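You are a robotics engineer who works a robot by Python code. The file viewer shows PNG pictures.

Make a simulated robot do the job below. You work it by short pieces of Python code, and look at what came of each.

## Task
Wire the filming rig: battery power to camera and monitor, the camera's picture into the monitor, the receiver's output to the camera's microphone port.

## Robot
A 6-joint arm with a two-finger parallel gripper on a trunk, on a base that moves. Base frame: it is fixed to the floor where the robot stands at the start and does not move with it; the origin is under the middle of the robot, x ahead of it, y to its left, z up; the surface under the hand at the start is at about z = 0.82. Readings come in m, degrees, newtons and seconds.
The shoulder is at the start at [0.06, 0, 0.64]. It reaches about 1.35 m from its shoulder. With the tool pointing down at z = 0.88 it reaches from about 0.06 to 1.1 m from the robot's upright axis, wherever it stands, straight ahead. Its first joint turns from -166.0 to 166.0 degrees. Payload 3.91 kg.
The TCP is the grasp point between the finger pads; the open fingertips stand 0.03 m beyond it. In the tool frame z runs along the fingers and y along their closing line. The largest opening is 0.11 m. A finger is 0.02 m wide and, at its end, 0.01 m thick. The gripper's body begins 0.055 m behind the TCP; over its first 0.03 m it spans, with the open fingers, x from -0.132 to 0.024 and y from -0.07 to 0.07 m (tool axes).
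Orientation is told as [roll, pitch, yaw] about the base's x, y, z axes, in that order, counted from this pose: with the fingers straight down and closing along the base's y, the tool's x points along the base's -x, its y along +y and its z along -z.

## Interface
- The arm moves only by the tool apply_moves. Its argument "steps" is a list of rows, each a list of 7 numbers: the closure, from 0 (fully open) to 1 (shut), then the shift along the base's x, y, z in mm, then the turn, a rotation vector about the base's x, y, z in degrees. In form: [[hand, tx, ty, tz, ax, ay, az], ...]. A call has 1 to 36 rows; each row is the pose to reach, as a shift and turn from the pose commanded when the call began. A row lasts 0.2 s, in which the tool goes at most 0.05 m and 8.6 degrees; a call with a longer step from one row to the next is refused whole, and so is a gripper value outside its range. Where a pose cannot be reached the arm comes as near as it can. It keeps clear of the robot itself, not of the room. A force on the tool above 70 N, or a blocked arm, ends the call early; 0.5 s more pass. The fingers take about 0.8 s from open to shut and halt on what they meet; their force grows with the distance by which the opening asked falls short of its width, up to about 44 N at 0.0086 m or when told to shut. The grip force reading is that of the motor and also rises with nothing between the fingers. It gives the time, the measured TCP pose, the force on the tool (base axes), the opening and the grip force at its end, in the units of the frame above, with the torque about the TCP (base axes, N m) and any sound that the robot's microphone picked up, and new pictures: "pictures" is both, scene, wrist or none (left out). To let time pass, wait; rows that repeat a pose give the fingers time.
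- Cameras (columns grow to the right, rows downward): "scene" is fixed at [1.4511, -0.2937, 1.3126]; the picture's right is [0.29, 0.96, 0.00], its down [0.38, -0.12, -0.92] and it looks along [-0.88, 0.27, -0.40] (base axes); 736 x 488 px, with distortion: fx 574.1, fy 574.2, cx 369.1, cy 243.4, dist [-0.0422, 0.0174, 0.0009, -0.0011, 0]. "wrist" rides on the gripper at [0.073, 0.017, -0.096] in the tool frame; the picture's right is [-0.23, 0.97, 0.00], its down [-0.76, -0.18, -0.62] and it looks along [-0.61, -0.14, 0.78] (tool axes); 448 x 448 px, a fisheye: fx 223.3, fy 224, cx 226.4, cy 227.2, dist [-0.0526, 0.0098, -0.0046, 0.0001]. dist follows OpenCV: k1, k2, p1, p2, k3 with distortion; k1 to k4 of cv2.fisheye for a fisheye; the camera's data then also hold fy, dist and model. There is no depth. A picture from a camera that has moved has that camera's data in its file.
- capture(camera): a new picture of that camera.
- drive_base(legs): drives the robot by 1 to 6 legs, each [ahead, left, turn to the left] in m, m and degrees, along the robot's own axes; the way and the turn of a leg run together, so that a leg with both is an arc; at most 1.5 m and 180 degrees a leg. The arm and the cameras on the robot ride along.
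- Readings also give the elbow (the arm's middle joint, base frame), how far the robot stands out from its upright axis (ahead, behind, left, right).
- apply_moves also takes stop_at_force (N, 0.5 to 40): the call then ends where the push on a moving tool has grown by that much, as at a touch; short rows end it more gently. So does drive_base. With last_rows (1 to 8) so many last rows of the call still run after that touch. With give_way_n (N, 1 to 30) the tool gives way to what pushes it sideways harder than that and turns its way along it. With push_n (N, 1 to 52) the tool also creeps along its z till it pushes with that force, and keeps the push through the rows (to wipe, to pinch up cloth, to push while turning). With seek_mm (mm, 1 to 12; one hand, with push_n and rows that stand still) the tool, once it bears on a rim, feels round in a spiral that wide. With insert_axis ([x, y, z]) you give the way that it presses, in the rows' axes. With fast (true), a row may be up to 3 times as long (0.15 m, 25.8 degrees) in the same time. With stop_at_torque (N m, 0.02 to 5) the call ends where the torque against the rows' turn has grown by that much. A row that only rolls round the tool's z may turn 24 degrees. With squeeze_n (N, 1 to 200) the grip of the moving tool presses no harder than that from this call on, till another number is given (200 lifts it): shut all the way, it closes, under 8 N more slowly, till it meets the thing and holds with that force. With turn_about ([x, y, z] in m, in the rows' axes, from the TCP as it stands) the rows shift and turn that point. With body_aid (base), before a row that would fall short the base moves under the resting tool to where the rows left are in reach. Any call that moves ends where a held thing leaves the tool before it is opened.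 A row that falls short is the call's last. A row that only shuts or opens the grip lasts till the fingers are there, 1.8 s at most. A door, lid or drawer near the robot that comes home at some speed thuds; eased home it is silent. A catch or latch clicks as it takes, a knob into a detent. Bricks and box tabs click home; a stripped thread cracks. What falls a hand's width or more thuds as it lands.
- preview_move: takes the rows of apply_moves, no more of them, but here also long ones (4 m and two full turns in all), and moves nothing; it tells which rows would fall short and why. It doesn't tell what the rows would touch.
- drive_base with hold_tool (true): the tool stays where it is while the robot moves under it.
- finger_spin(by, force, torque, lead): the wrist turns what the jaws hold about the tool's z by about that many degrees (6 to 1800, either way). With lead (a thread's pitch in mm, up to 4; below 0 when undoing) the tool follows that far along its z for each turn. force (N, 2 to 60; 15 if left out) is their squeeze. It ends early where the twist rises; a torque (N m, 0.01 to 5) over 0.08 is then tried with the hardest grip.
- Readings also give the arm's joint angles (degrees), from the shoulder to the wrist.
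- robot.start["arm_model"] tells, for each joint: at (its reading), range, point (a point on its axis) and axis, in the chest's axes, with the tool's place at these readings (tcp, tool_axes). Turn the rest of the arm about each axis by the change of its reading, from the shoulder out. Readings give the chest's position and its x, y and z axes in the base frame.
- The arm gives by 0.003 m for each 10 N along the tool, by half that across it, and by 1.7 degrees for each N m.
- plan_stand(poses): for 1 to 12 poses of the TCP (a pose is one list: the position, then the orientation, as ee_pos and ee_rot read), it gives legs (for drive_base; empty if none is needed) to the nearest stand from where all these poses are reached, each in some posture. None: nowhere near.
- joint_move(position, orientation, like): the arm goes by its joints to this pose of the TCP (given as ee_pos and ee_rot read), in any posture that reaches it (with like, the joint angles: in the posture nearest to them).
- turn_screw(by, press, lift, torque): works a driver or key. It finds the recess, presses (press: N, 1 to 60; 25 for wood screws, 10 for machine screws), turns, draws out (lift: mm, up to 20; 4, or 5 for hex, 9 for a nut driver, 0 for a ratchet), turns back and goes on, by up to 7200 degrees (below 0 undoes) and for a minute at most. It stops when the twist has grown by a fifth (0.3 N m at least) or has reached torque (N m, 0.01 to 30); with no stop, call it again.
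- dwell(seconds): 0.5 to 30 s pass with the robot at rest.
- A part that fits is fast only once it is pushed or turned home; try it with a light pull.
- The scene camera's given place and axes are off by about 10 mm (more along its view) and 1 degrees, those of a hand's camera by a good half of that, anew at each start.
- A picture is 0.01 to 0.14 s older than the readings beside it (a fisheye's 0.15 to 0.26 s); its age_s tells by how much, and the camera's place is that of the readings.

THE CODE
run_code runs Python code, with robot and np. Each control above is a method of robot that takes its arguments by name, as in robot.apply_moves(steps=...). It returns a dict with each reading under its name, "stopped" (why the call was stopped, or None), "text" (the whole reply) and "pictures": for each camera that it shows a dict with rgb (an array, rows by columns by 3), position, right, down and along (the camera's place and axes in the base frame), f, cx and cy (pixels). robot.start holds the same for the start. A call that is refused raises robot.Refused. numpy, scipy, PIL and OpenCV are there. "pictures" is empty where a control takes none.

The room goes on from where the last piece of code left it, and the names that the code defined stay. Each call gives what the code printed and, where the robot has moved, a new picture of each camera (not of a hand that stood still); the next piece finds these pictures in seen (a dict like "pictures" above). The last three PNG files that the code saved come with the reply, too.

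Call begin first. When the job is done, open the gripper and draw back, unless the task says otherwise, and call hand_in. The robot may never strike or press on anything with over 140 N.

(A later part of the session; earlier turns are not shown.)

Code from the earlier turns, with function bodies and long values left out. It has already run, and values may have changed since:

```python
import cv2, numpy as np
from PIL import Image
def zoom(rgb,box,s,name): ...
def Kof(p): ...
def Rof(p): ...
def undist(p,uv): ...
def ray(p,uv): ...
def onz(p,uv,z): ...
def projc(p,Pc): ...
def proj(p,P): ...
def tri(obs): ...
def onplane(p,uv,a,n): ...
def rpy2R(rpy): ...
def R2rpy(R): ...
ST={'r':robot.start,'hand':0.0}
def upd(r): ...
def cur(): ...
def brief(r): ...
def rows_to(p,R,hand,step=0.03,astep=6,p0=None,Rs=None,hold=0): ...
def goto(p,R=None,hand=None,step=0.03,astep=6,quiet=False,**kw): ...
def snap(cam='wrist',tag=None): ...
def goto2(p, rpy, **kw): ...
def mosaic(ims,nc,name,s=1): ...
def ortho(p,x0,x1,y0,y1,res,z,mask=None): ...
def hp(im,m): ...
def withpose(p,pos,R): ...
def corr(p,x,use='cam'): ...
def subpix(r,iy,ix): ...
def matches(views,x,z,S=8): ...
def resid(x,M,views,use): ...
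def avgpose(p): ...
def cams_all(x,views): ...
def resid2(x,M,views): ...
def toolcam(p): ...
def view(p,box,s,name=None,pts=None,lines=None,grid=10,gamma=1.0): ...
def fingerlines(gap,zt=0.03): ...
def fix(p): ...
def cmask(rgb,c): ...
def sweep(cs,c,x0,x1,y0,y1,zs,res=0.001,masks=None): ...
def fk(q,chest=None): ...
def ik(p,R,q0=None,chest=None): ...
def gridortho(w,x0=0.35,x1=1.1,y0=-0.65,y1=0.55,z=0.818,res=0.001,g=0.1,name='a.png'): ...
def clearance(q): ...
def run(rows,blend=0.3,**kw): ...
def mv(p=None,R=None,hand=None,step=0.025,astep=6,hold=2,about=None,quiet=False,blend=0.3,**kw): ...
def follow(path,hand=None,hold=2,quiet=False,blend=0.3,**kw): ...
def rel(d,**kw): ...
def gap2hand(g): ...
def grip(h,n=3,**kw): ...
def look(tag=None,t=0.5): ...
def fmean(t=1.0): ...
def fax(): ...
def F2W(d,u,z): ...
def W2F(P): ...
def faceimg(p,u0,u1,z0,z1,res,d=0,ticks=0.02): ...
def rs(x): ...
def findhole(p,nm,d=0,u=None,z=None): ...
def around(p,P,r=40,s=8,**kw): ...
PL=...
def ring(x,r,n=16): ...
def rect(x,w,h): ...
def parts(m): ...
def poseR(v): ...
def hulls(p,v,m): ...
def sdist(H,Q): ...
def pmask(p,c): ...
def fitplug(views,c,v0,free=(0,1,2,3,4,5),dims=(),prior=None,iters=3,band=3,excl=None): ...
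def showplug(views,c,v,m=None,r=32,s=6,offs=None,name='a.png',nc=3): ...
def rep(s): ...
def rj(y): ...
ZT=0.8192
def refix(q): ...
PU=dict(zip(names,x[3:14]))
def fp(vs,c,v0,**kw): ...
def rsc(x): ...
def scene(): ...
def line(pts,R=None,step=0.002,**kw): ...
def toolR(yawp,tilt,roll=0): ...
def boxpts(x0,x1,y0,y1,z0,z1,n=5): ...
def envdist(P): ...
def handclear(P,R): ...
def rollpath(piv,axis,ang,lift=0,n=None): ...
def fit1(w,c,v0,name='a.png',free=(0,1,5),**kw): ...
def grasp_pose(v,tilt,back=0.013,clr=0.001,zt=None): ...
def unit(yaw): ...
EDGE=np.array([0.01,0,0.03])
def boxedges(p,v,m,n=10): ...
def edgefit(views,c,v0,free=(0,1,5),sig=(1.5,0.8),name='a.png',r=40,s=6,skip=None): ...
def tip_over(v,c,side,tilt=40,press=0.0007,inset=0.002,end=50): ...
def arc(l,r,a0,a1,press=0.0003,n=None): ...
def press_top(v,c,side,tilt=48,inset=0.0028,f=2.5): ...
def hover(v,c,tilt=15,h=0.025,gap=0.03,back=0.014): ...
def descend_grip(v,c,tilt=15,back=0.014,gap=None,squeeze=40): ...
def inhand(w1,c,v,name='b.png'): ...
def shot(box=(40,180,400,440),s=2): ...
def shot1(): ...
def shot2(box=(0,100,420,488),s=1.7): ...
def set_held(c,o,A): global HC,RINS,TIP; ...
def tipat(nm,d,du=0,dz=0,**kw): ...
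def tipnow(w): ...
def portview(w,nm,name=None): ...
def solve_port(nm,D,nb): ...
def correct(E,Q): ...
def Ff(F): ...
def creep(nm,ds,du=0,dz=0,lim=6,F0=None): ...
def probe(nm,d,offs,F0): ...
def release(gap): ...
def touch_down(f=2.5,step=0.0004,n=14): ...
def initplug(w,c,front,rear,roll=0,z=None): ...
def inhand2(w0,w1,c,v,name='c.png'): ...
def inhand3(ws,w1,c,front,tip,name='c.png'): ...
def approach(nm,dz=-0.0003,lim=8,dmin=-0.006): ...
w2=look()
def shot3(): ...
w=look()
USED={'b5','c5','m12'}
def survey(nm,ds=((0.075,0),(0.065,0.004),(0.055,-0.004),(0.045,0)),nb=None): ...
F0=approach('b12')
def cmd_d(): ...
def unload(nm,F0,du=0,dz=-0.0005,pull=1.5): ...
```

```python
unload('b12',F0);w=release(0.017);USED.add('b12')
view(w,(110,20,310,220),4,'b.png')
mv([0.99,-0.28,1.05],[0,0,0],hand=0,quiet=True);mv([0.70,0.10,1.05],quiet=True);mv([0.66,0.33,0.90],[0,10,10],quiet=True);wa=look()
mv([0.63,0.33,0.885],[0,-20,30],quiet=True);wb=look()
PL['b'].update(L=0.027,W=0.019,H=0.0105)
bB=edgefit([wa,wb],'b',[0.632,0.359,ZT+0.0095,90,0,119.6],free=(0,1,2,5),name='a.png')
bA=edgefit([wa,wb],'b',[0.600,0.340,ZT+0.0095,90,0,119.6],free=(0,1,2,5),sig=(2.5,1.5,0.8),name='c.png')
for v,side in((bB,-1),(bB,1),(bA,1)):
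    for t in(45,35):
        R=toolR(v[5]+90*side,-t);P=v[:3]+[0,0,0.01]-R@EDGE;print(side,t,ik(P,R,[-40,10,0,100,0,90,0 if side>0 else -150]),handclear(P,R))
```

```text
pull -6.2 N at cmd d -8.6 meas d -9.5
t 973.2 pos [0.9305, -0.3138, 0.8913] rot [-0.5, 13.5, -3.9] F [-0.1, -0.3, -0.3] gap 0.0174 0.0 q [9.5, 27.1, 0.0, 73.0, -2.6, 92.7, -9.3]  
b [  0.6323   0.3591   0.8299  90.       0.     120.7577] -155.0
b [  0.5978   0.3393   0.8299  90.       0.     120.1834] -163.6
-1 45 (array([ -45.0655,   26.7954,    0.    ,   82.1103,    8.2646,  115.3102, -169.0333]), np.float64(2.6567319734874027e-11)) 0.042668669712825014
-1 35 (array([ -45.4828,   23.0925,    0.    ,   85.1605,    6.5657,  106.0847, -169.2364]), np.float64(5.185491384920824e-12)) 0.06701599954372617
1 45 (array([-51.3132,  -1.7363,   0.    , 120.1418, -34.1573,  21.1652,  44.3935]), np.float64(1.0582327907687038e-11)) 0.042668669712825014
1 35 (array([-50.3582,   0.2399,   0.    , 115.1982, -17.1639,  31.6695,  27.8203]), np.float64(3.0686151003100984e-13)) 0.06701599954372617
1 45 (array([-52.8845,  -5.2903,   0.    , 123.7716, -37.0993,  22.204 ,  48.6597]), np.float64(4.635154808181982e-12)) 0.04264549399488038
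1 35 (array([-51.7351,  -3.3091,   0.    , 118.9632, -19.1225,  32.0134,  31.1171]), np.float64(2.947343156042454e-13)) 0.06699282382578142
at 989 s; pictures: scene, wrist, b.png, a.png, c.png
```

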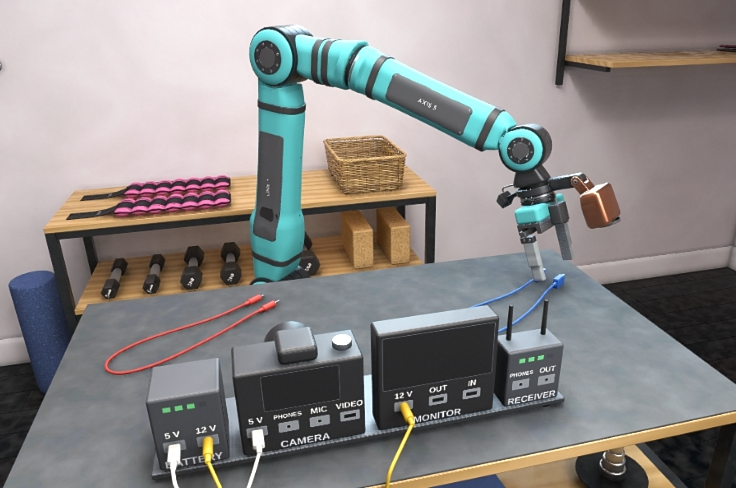

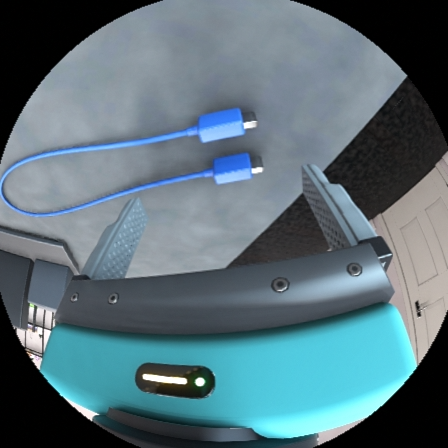

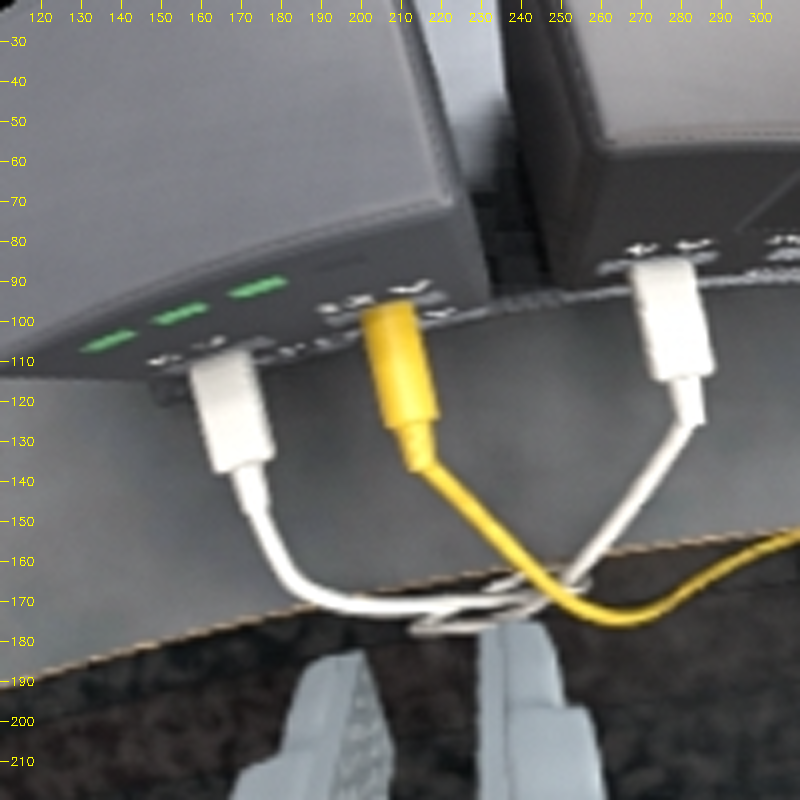

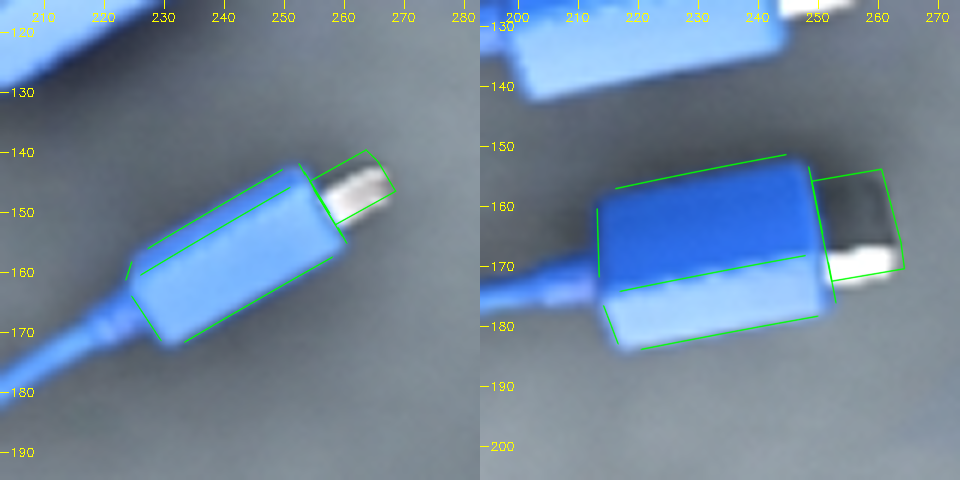

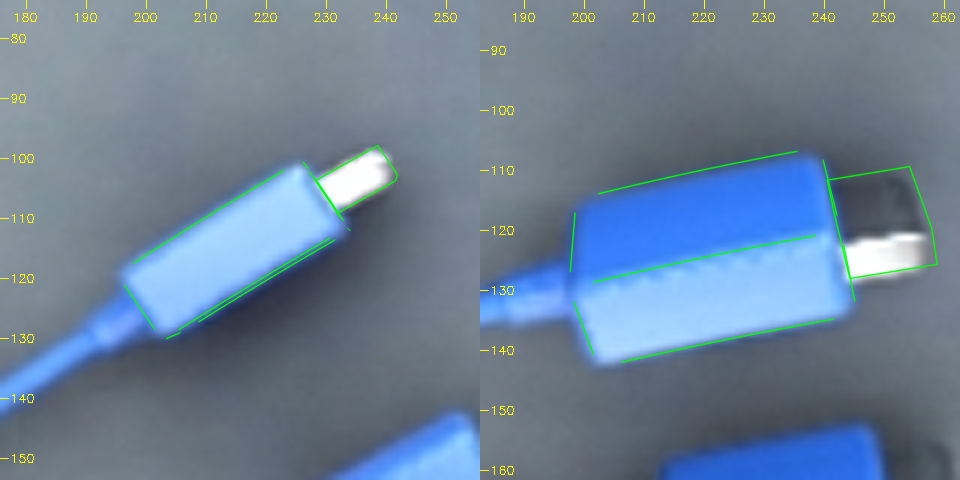

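```python
PL['b'].update(L=0.0265,W=0.020,H=0.010)
c=bA[:3]-unit(bA[5])*0.013;mv(c+[0,0,0.04],toolR(bA[5]+90,-42),about=EDGE,hand=1.0,quiet=True)
w1,l=press_top(bA,'b',1,tilt=42,inset=0.0058,f=3.0);W_=[w1]
for a0,a1 in[(-14,2),(2,16),(16,28)]:
    follow(arc(l,0.0206,a0,a1,press=0.0001,n=6),blend=0,quiet=True);W_.append(look());print(ST['r']['force'],W_[-1]['tcp'][0])
mosaic([view(p,(150,115,280,220),4) for p in W_],2,'a.png')
```

```text
10 edge height 0.02078597530588655 lead -0.0053374726344047095 [0.1 0.1 3.8]
[0.4, -0.4, 5.4] [0.5892 0.3189 0.8697]
[-1.7, -0.3, 6.1] [0.584  0.3152 0.8685]
[-1.4, -0.7, 7.5] [0.5813 0.3137 0.8681]
at 1018 s; pictures: scene, wrist, a.png
```

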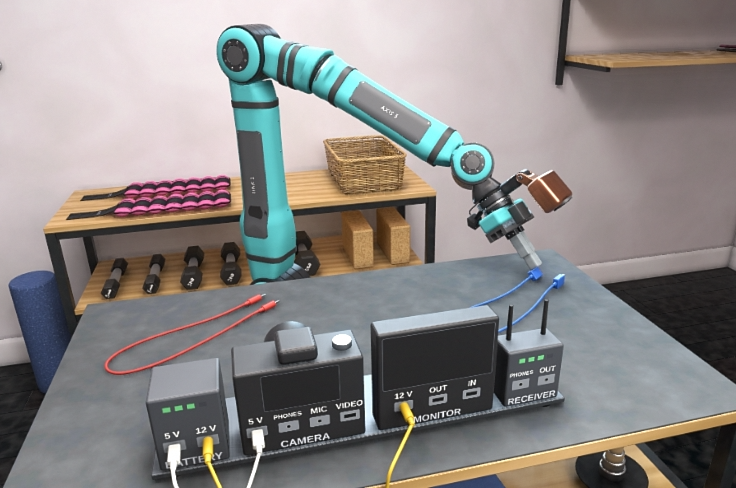

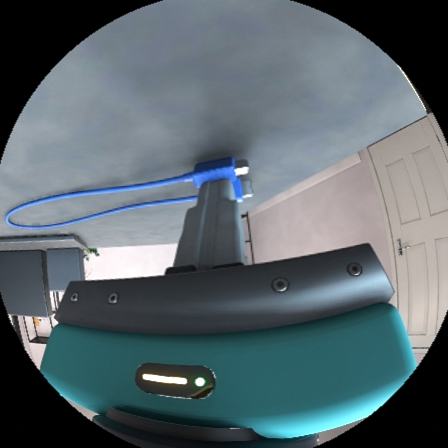

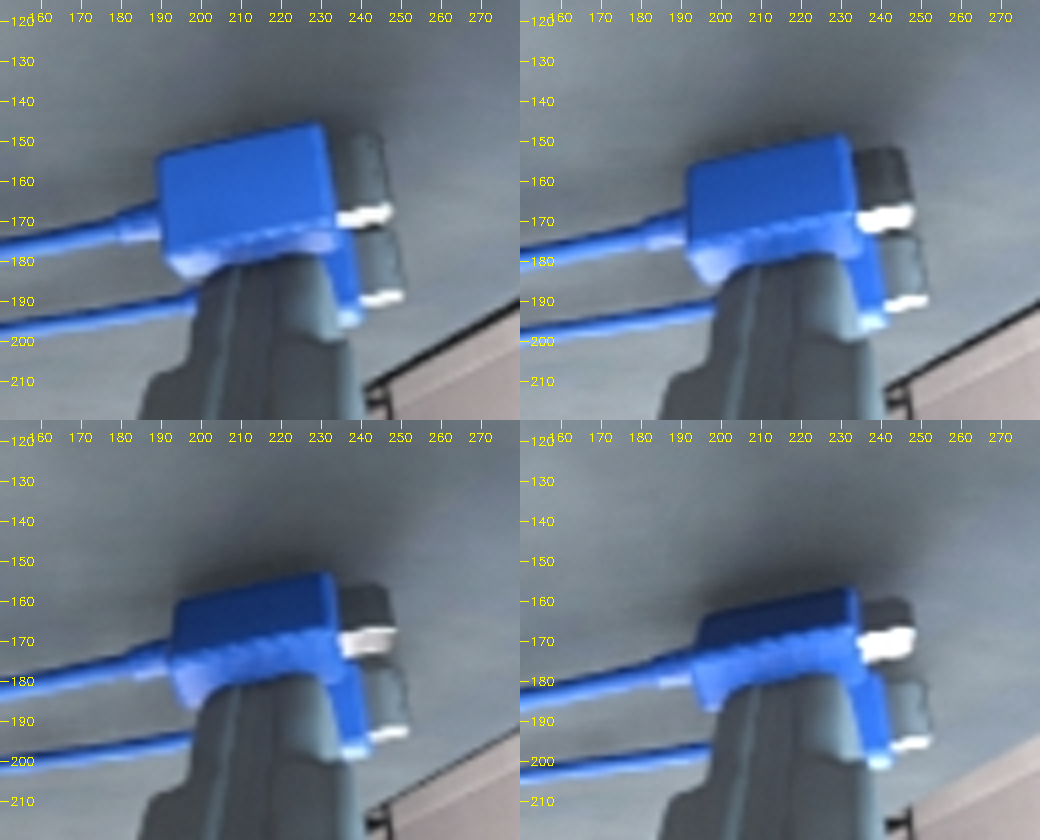

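```python
rel(l*0.003+[0,0,0.0002],step=0.0007,blend=0,quiet=True);W_=[look()];print(ST['r']['force'])
rel(l*0.002+[0,0,0.0008],step=0.0005,blend=0,quiet=True);W_.append(look());print(ST['r']['force'])
rel([0,0,0.003],step=0.001,blend=0,quiet=True);W_.append(look());print(ST['r']['force'])
rel([0,0,0.012],step=0.003,blend=0,quiet=True);W_.append(look(t=1.0));print(ST['r']['force'])
mosaic([view(p,(150,115,280,220),4) for p in W_],2,'a.png')
```

```text
[-2.2, 1.0, 6.0]
[-0.3, -1.2, 0.2]
[0.3, 0.4, 0.2]
[-0.8, -0.1, -0.2]
at 1027 s; pictures: scene, wrist, a.png
```

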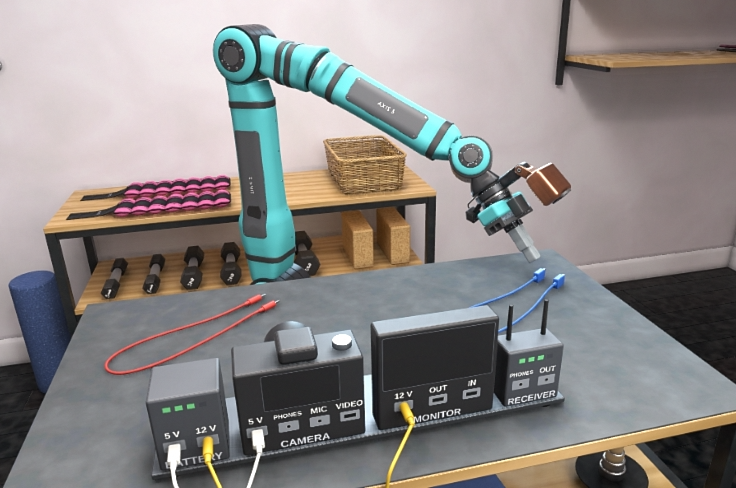

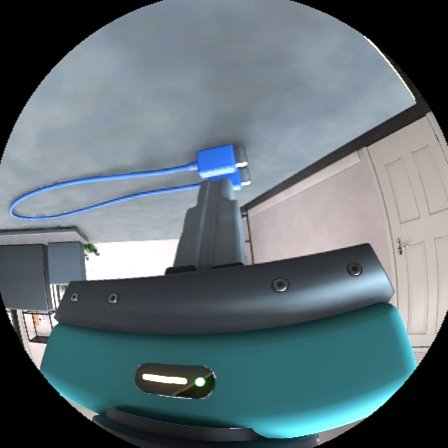

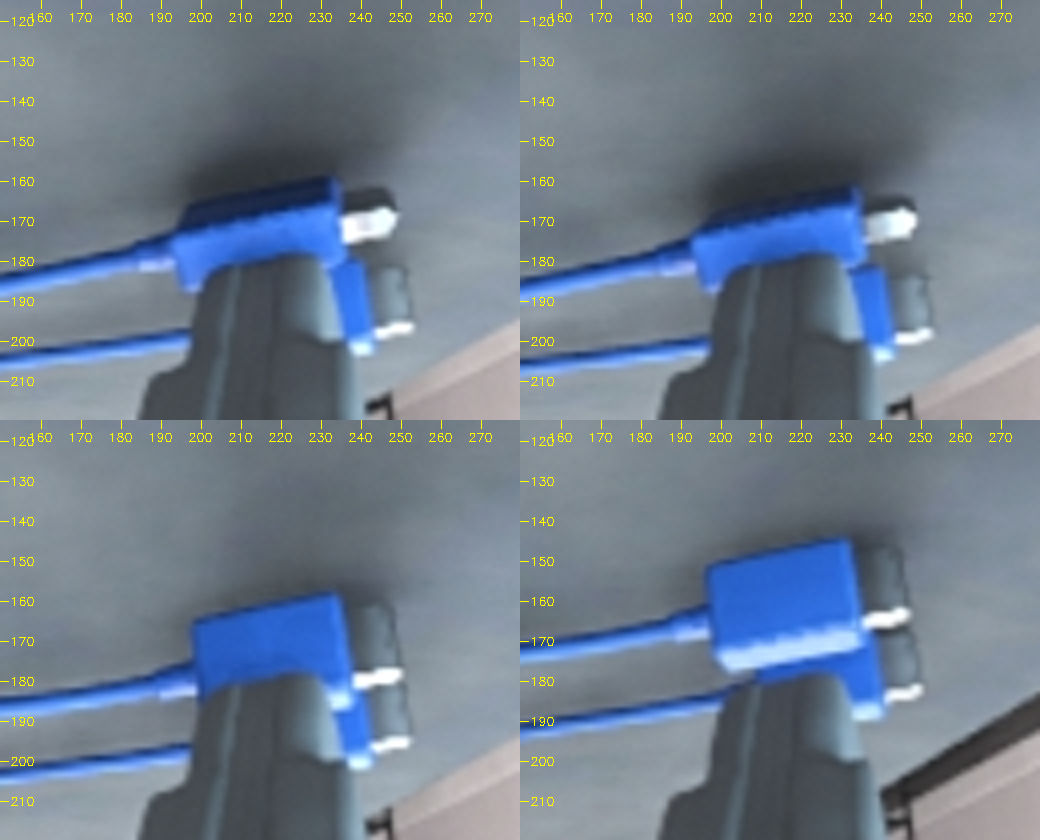

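```python
rel([0,0,0.02],quiet=True)
P,R=grasp_pose(bA,5);mv(P+[0,0,0.05],R,hand=gap2hand(0.028),quiet=True);mv(P+[0,0,0.03],R,quiet=True);w=look()
bA=edgefit([w],'b',bA,free=(0,1,5),name='b.png')
P,R=grasp_pose(bA,5,clr=0.004);mv(P+[0,0,0.02],R,hand=gap2hand(0.022),quiet=True);mv(P,R,step=0.005,blend=0,quiet=True)
grip(1.0,n=5,squeeze_n=30)
ims=[]
def shotb():
    upd(robot.dwell(seconds=0.7));s=scene();return np.hstack([view(s,(380,120,640,360),1.5,grid=0),view(s,(510,250,600,310),6,grid=0)])
rel([0,0,0.06],step=0.012,quiet=True);mv([0.64,0.20,1.08],toolR(120,0),step=0.015,quiet=True);ims.append(shotb())
for yw in(180,240,295):
    mv(None,toolR(yw,0),quiet=True,astep=5);ims.append(shotb())
brief(ST['r']);mosaic(ims,2,'a.png',0.85)
```

```text
b [  0.597    0.3402   0.8299  90.       0.     118.0846] -68.6
t 1037.0 pos [0.6047, 0.3267, 0.8536] rot [-0.2, 4.9, -61.9] F [1.1, -0.4, -0.6] gap 0.0097 26.6 q [-45.8, 6.4, 0.0, 105.7, 5.2, 66.8, 101.9]  
t 1056.6 pos [0.6419, 0.2008, 1.0793] rot [0.4, 0.3, 115.0] F [1.5, -0.8, -0.6] gap 0.0097 27.1 q [-36.2, 0.0, 0.0, 89.2, -0.1, 91.1, -82.6]
at 1057 s; pictures: scene, wrist, b.png, a.png
```

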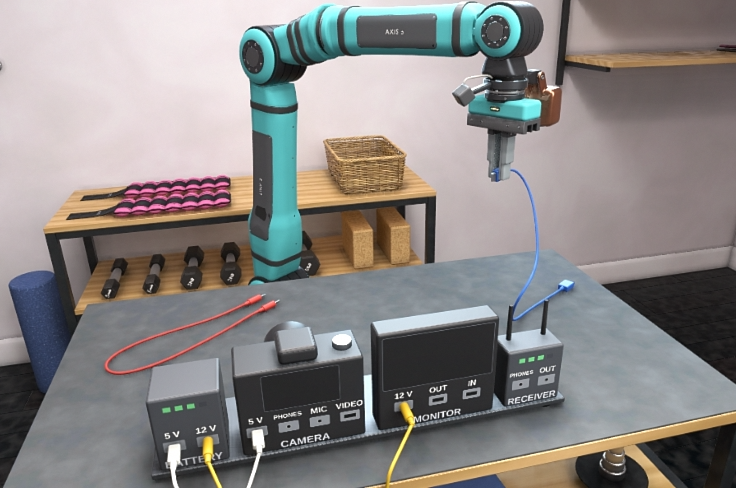

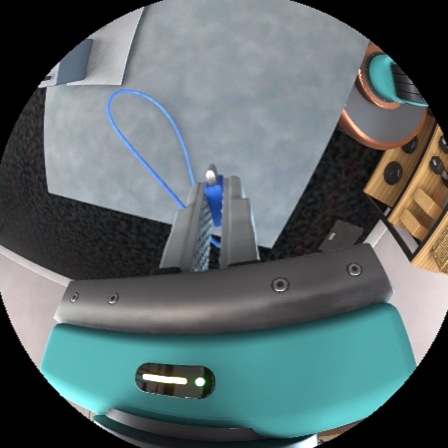

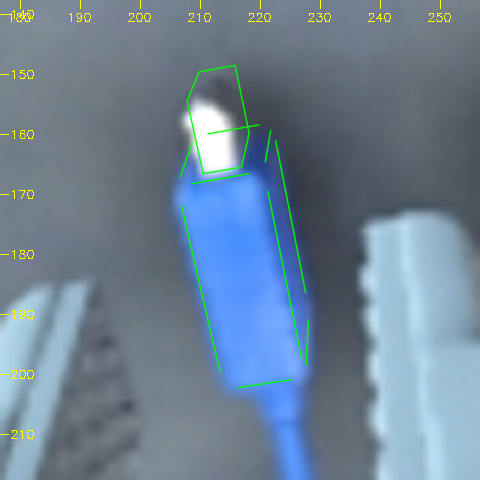

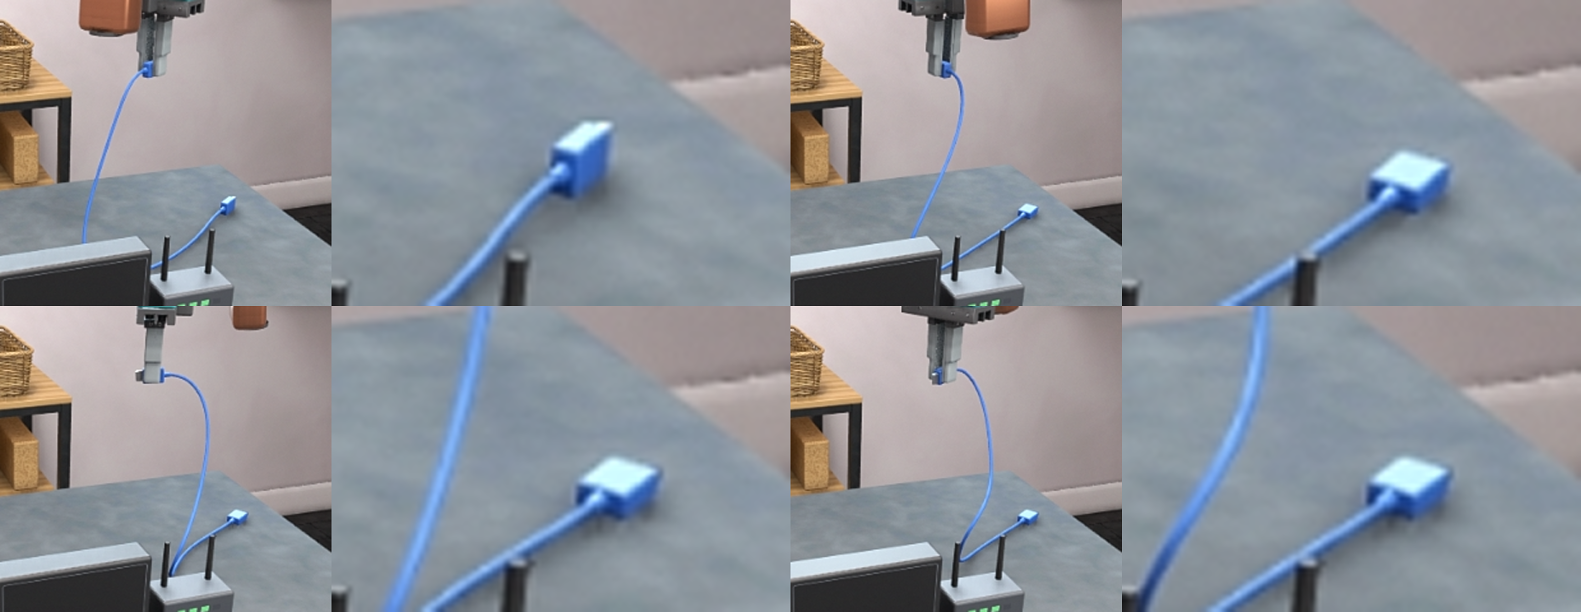

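```python
ims=[]
mv(None,toolR(190,0),quiet=True,astep=5);ims.append(shotb())
mv([0.58,0.23,0.97],toolR(170,0),step=0.012,quiet=True);ims.append(shotb())
mv([0.56,0.25,0.89],toolR(155,5),step=0.012,quiet=True);ims.append(shotb())
vv=[0.545,0.26,ZT+0.01,90,0,150];P,R=grasp_pose(vv,5,clr=0.004)
mv(P+[0,0,0.004],R,step=0.006,quiet=True);ims.append(shotb());w=look()
brief(ST['r']);mosaic(ims,2,'a.png',0.85)
```

```text
t 1071.9 pos [0.5602, 0.2521, 0.856] rot [-0.2, 4.8, -30.1] F [0.1, -0.3, -0.8] gap 0.0097 27.4 q [-43.4, -0.4, 0.0, 113.3, 4.7, 68.9, 67.9]
at 1072 s; pictures: scene, wrist, a.png
```

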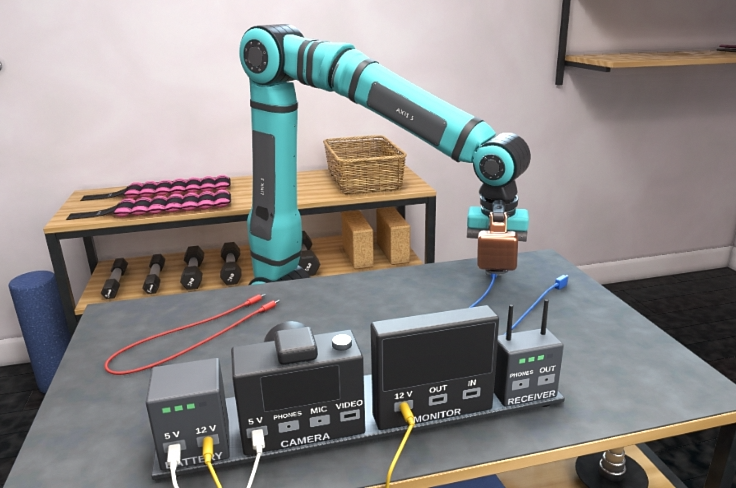

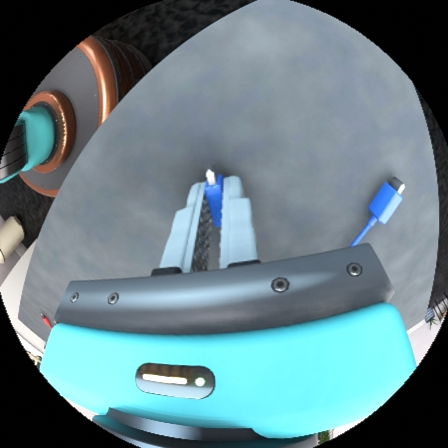

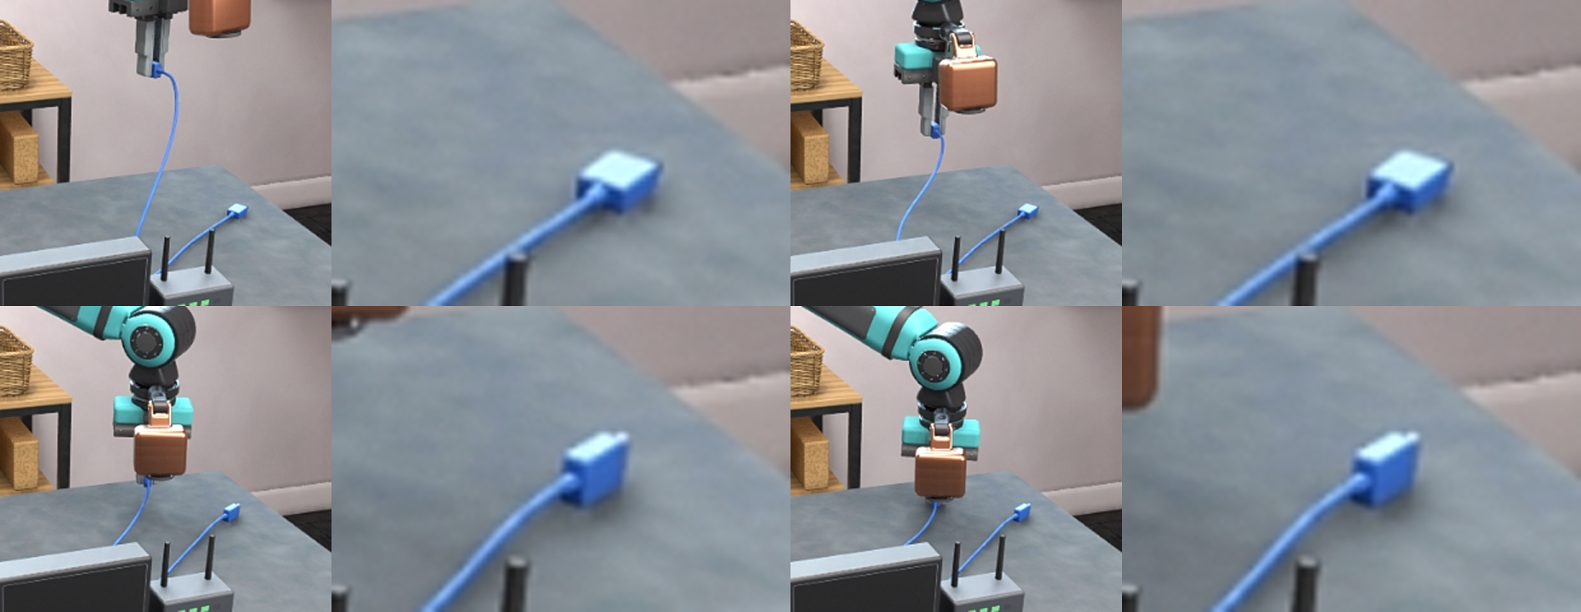

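```python
import inspect
w=look(); s=scene()
print(w['tcp'] if 'tcp' in w else None)
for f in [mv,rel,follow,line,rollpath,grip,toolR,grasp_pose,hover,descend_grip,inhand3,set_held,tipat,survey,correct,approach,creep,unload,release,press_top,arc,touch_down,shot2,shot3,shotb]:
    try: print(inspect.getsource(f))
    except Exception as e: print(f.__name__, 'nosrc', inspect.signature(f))
```

```text
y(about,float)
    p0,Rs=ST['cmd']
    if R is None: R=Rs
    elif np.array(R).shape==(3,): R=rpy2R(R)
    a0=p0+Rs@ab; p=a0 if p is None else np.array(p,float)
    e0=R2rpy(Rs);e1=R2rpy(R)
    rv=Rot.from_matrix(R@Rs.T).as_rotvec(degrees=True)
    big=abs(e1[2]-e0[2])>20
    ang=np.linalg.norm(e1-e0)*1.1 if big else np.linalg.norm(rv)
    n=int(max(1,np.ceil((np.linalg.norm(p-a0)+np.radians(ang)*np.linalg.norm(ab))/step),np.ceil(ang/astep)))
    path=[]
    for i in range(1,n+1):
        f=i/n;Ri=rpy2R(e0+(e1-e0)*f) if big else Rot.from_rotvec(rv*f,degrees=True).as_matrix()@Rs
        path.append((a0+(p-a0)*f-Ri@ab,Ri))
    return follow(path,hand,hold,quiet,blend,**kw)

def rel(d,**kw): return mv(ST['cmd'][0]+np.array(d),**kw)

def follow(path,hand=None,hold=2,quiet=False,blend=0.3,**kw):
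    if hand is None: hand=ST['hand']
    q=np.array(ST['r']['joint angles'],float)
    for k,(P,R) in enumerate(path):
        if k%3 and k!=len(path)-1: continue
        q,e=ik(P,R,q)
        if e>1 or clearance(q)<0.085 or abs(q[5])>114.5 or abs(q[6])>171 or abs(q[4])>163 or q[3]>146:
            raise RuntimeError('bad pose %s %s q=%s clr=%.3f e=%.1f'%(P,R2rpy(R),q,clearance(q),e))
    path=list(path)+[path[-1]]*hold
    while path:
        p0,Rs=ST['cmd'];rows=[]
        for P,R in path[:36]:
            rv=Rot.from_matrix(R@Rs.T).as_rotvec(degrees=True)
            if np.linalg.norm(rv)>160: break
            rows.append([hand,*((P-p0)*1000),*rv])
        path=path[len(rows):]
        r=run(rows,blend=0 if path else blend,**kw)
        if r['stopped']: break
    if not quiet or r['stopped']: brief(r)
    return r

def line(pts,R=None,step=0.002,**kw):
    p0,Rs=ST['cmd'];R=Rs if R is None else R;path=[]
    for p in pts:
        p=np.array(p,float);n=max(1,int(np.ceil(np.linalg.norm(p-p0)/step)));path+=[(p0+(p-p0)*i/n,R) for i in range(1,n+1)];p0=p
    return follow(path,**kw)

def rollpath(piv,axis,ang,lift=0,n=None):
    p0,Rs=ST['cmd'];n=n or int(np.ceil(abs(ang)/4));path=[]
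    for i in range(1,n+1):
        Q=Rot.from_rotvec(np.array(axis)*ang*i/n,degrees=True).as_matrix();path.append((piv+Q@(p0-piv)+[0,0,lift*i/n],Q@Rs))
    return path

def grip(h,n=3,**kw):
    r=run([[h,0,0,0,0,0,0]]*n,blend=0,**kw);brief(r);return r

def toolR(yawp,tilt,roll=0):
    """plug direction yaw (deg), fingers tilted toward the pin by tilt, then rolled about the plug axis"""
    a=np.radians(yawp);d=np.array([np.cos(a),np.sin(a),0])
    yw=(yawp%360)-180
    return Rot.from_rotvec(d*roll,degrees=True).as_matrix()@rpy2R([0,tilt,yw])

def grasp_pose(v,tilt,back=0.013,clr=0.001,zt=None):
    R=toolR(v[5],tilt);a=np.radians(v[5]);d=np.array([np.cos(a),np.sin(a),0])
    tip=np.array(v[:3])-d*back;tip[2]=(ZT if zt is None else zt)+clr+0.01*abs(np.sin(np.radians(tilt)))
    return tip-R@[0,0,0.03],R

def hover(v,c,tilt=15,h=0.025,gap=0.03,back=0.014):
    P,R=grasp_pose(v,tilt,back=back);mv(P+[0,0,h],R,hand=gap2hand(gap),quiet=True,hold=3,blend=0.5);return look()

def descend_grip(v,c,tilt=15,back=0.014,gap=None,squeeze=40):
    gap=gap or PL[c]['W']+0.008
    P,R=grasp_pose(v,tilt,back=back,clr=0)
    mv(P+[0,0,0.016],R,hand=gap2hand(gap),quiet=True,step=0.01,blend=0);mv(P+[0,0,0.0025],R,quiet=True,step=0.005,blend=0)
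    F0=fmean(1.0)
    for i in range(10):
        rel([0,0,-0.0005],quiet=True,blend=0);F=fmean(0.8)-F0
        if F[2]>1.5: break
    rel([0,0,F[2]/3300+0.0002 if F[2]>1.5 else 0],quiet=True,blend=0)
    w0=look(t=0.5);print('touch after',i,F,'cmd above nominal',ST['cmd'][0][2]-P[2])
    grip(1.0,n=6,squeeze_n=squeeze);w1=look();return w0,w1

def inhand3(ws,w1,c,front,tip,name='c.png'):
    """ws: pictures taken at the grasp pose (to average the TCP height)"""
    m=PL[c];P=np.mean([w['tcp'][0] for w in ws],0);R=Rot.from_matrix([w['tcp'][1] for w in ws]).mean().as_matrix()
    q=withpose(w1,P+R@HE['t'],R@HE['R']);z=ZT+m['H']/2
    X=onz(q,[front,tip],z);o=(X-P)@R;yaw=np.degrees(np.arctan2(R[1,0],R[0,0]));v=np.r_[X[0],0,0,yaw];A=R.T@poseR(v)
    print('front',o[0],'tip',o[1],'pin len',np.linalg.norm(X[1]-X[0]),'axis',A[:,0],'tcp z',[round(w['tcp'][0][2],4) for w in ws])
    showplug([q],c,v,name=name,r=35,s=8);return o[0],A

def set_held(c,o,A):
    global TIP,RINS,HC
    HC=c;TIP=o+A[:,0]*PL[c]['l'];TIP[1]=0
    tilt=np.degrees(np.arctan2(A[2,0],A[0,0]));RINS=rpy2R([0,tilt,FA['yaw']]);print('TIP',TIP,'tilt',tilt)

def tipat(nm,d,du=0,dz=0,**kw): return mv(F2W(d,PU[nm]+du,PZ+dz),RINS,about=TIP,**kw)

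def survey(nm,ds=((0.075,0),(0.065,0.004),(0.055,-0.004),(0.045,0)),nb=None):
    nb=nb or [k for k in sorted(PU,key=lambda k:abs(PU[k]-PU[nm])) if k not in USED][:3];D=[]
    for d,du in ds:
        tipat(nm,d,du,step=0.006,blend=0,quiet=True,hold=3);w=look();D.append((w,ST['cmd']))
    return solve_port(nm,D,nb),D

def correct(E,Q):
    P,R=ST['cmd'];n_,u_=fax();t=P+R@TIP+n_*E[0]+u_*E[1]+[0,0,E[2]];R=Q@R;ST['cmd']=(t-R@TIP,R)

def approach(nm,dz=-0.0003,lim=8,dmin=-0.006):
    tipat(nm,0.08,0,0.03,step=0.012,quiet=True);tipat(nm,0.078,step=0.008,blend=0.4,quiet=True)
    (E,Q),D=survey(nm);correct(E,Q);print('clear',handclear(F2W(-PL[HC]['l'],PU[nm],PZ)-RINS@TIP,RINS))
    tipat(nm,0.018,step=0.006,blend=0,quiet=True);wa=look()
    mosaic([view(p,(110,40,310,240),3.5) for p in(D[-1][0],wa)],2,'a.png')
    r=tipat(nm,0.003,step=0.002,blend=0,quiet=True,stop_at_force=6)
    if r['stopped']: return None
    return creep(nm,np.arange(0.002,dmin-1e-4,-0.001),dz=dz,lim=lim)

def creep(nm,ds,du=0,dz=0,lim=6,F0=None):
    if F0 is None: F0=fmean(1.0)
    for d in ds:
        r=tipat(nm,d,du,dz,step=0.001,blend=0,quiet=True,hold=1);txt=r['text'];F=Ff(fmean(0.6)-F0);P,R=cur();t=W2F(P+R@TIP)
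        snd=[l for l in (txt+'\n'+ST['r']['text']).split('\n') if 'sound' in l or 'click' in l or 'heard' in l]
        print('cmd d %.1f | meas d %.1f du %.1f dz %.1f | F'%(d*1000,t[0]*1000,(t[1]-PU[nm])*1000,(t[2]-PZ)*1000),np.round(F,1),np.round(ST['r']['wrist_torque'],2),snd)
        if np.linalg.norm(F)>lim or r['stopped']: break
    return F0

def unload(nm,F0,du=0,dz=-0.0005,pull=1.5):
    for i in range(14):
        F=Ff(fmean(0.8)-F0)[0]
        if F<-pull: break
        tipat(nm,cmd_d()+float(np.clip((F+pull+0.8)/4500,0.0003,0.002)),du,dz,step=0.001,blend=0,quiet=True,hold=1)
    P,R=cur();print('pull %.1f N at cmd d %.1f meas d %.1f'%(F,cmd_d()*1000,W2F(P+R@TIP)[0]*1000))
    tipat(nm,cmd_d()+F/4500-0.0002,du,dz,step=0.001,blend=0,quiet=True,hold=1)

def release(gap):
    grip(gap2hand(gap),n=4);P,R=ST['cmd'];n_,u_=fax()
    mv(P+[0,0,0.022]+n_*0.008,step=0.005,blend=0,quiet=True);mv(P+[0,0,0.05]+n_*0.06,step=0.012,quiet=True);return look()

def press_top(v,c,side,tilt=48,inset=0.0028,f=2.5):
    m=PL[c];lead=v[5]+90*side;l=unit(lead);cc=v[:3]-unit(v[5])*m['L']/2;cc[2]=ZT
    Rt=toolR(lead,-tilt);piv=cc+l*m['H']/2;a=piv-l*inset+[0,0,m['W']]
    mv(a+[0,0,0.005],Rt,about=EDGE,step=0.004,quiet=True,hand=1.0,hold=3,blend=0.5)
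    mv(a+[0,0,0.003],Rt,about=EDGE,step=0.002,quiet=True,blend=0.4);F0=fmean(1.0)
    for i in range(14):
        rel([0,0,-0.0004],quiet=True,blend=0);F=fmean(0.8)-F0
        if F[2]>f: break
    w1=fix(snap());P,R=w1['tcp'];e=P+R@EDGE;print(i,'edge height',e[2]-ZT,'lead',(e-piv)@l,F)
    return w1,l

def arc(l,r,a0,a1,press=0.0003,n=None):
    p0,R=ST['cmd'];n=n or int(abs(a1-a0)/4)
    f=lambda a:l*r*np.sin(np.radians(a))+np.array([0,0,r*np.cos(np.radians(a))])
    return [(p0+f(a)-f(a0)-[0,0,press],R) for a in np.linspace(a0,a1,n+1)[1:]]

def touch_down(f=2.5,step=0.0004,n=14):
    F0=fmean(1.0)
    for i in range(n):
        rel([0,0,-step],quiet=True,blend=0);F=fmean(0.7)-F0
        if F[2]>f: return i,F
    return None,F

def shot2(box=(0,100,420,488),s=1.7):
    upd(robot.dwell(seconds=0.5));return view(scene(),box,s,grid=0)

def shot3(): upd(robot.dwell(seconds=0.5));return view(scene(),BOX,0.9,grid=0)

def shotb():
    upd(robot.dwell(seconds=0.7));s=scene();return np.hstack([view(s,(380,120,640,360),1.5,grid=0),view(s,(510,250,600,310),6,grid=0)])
at 1072 s; pictures: scene, wrist
```

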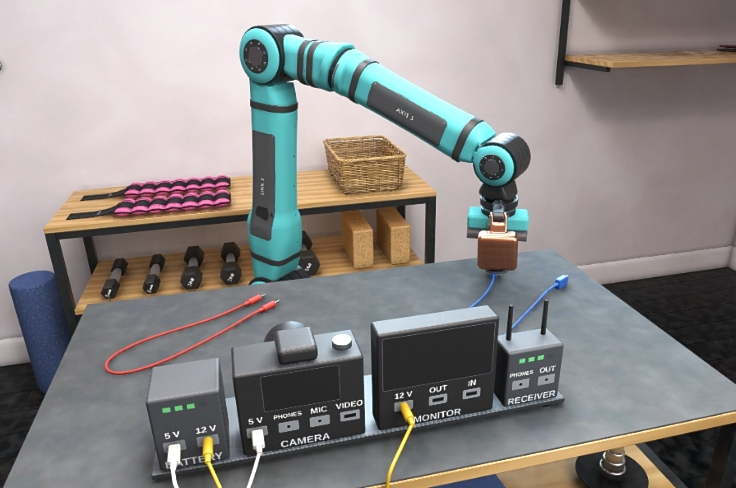

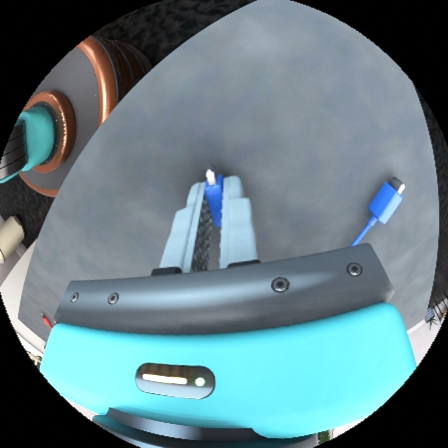

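```python
print(ST['cmd'][0],R2rpy(ST['cmd'][1]),ST['r']['joint angles'])
q0=np.array(ST['r']['joint angles'],float)
for yaw in (130,150,170,190):
  for roll in (-70,-45,45,70):
    for z in (0.86,0.97):
        R=toolR(yaw,5,roll);P=np.array([0.56,0.25,z]);q,e=ik(P,R,q0);print(yaw,roll,z,np.round(q),round(e,1),round(clearance(q),3))
```

```text
[0.5591 0.2521 0.8573] [ -0.06     4.94   -30.0301] [-43.4, -0.4, 0.0, 113.3, 4.7, 68.9, 67.9]
130 -70 0.86 [-42. -14.   0. 141. -21. -19. 109.] 0.0 0.318
130 -70 0.97 [-42. -19.   0. 133. 118.   7. -28.] 0.0 0.328
130 -45 0.86 [-42. -13.   0. 132.  21.  17.  69.] 0.0 0.317
130 -45 0.97 [-42. -17.   0. 123.  12.  30.  78.] 0.0 0.324
130 45 0.86 [-43.  14.   0. 102.   5. 109.  91.] 0.0 0.248
130 45 0.97 [-43.  11.   0.  94.   5. 120.  92.] 0.0 0.257
130 70 0.86 [-43.  21.   0. 100.   6. 129.  93.] 0.0 0.223
130 70 0.97 [-43.  18.   0.  93.   7. 139.  95.] 0.0 0.237
150 -70 0.86 [-33. -11.   0. 139. 110.  36. -36.] 0.0 0.315
150 -70 0.97 [-33. -17.   0. 131.  90.  34. -12.] 0.0 0.327
150 -45 0.86 [-36. -11.   0. 130.  51.  31.  23.] 0.0 0.315
150 -45 0.97 [-36. -15.   0. 121.  39.  41.  38.] 0.0 0.322
150 45 0.86 [-47.  14.   0. 102.  -7. 109.  76.] 0.0 0.252
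150 45 0.97 [-47.  11.   0.  94.  -8. 119.  74.] 0.0 0.261
150 70 0.86 [-48.  21.   0. 100. -12. 128.  77.] 0.0 0.231
150 70 0.97 [-48.  17.   0.  94. -15. 138.  74.] 0.0 0.244
170 -70 0.86 [-27.  -6.   0. 134.  91.  56. -32.] 0.0 0.303
170 -70 0.97 [-27. -11.   0. 127.  82.  57. -16.] 0.0 0.317
170 -45 0.86 [-32.  -7.   0. 127.  55.  48.   2.] 0.0 0.307
170 -45 0.97 [-32. -11.   0. 118.  47.  56.  14.] 0.0 0.315
170 45 0.86 [-51.  13.   0. 104. -18. 105.  61.] 0.0 0.26
170 45 0.97 [-51.  10.   0.  96. -20. 115.  58.] 0.0 0.268
170 70 0.86 [-53.  19.   0. 103. -28. 122.  63.] 0.0 0.244
170 70 0.97 [-53.  15.   0.  96. -32. 132.  56.] 0.0 0.255
190 -70 0.86 [-25.   0.   0. 128.  77.  74. -34.] 0.0 0.285
190 -70 0.97 [-25.  -5.   0. 121.  74.  77. -21.] 0.0 0.301
190 -45 0.86 [-30.  -3.   0. 122.  52.  64. -12.] 0.0 0.295
190 -45 0.97 [-30.  -6.   0. 114.  48.  72.  -2.] 0.0 0.304
190 45 0.86 [-55.  10.   0. 107. -29.  98.  48.] 0.0 0.27
190 45 0.97 [-55.   7.   0.  99. -30. 108.  42.] 0.0 0.277
190 70 0.86 [-58.  16.   0. 108. -42. 114.  52.] 0.0 0.258
190 70 0.97 [-58.  12.   0. 101. -46. 121.  43.] 0.0 0.268
at 1072 s; pictures: none, as the robot has not moved
```

```python
ims=[]
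mv([0.58,0.23,0.95],toolR(165,5,0),step=0.012,quiet=True);ims.append(shotb())
mv([0.58,0.23,0.95],toolR(165,5,-30),step=0.012,quiet=True);ims.append(shotb())
mv([0.58,0.23,0.95],toolR(165,5,-60),step=0.012);ims.append(shotb())
Image.fromarray(np.vstack(ims)).save('a.png')
```

```text
t 1079.3 pos [0.5794, 0.2304, 0.9507] rot [60.2, 2.3, -11.1] F [0.0, 0.5, -0.2] gap 0.0097 27.2 q [-26.5, -11.9, 0.0, 125.3, 69.6, 51.4, -4.7]
at 1080 s; pictures: scene, wrist, a.png
```

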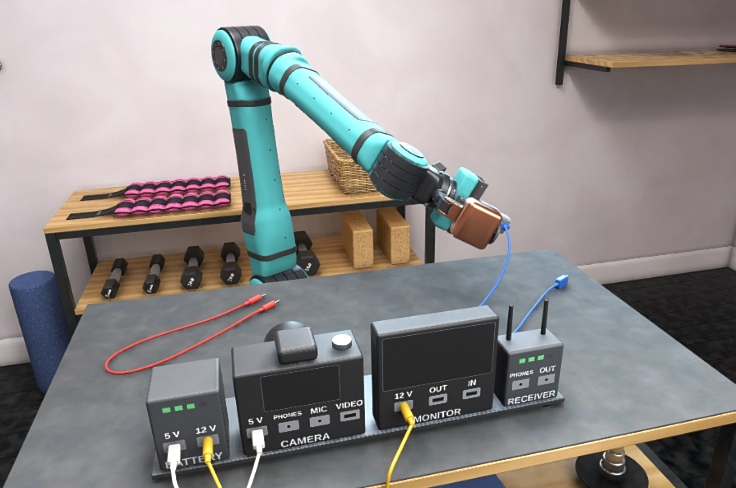

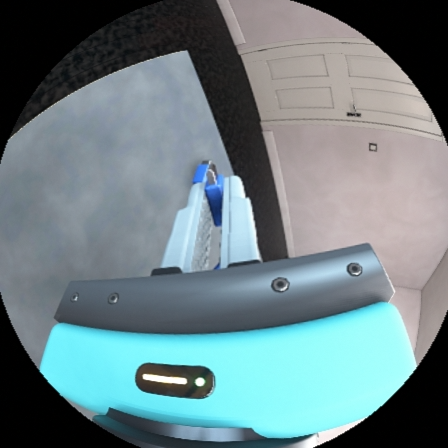

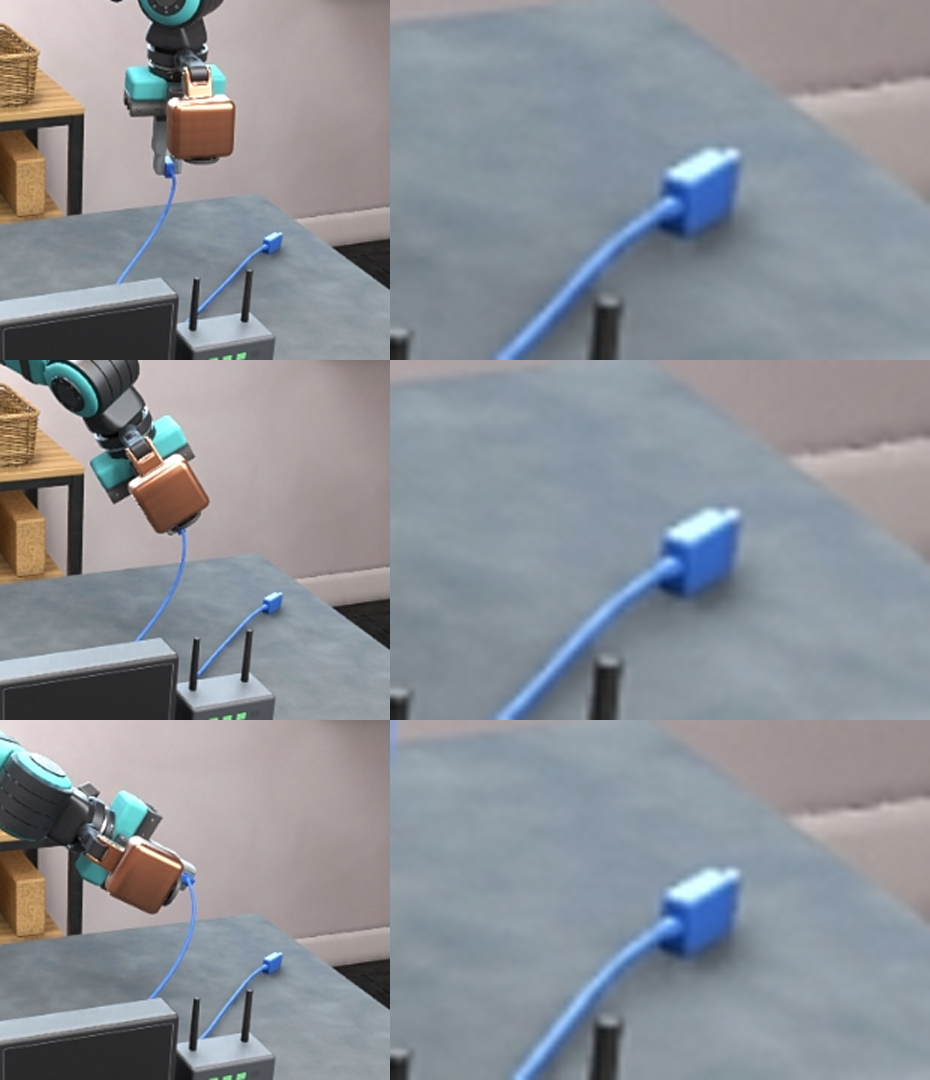

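```python
ims=[]
mv([0.58,0.23,0.93],toolR(170,5,0),step=0.012,quiet=True)
mv([0.58,0.23,0.93],toolR(175,5,25),step=0.012,quiet=True);ims.append(shotb())
mv([0.58,0.23,0.93],toolR(180,5,48),step=0.012);ims.append(shotb())
w=look()
Image.fromarray(np.vstack(ims)).save('a.png')
```

```text
t 1086.5 pos [0.5804, 0.2307, 0.9302] rot [-48.3, 3.5, -3.8] F [-0.7, -0.7, -0.7] gap 0.0097 26.8 q [-51.2, 9.8, 0.0, 100.5, -27.5, 109.6, 49.9]
at 1088 s; pictures: scene, wrist, a.png
```

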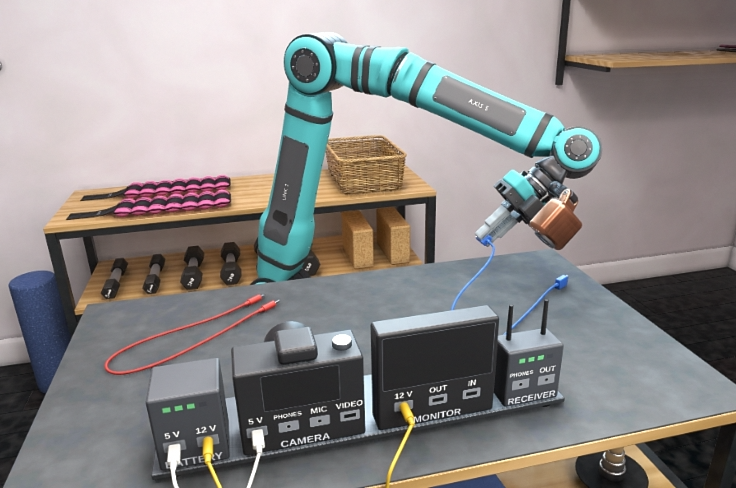

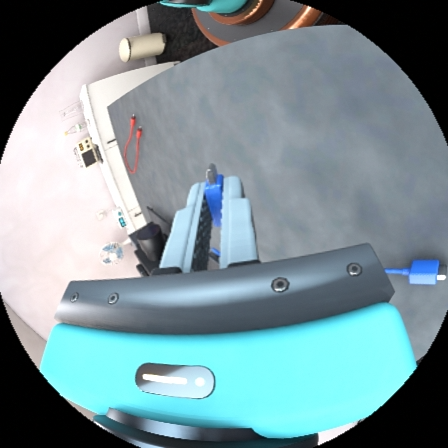

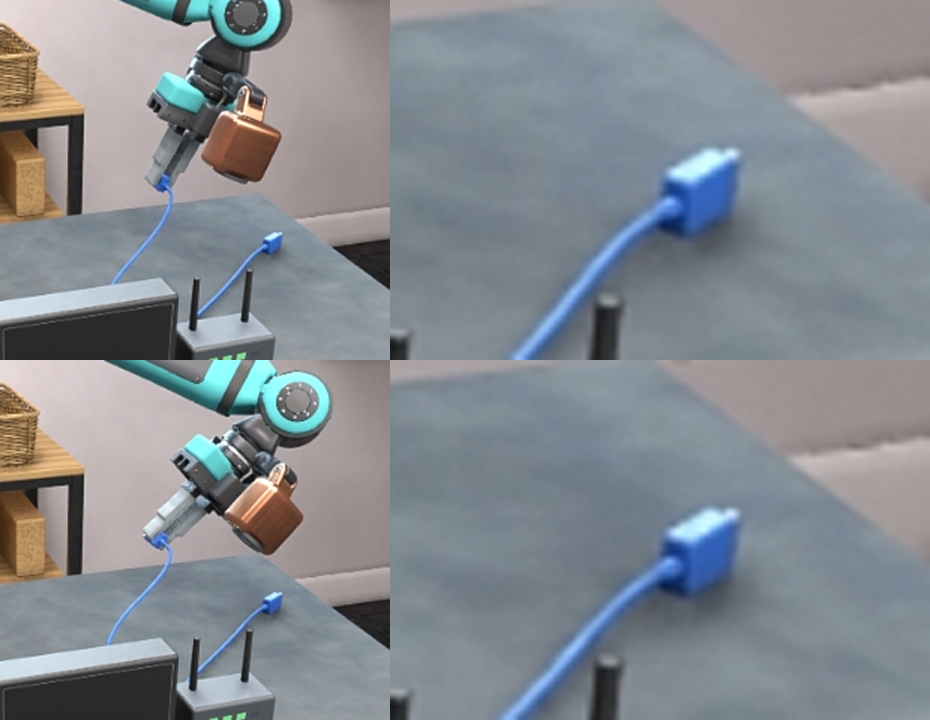

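```python
ims=[]
mv([0.58,0.23,0.95],toolR(170,5,0),step=0.012,quiet=True)
for z in (1.05,1.15,1.25):
    mv([0.60,0.24,z],toolR(170,-10,0),step=0.012,quiet=True);upd(robot.dwell(seconds=0.7));s=scene();ims.append(view(s,(420,20,640,350),2.0,grid=0))
mosaic(ims,3,'a.png')
```

```text
at 1099 s; pictures: scene, wrist, a.png
```

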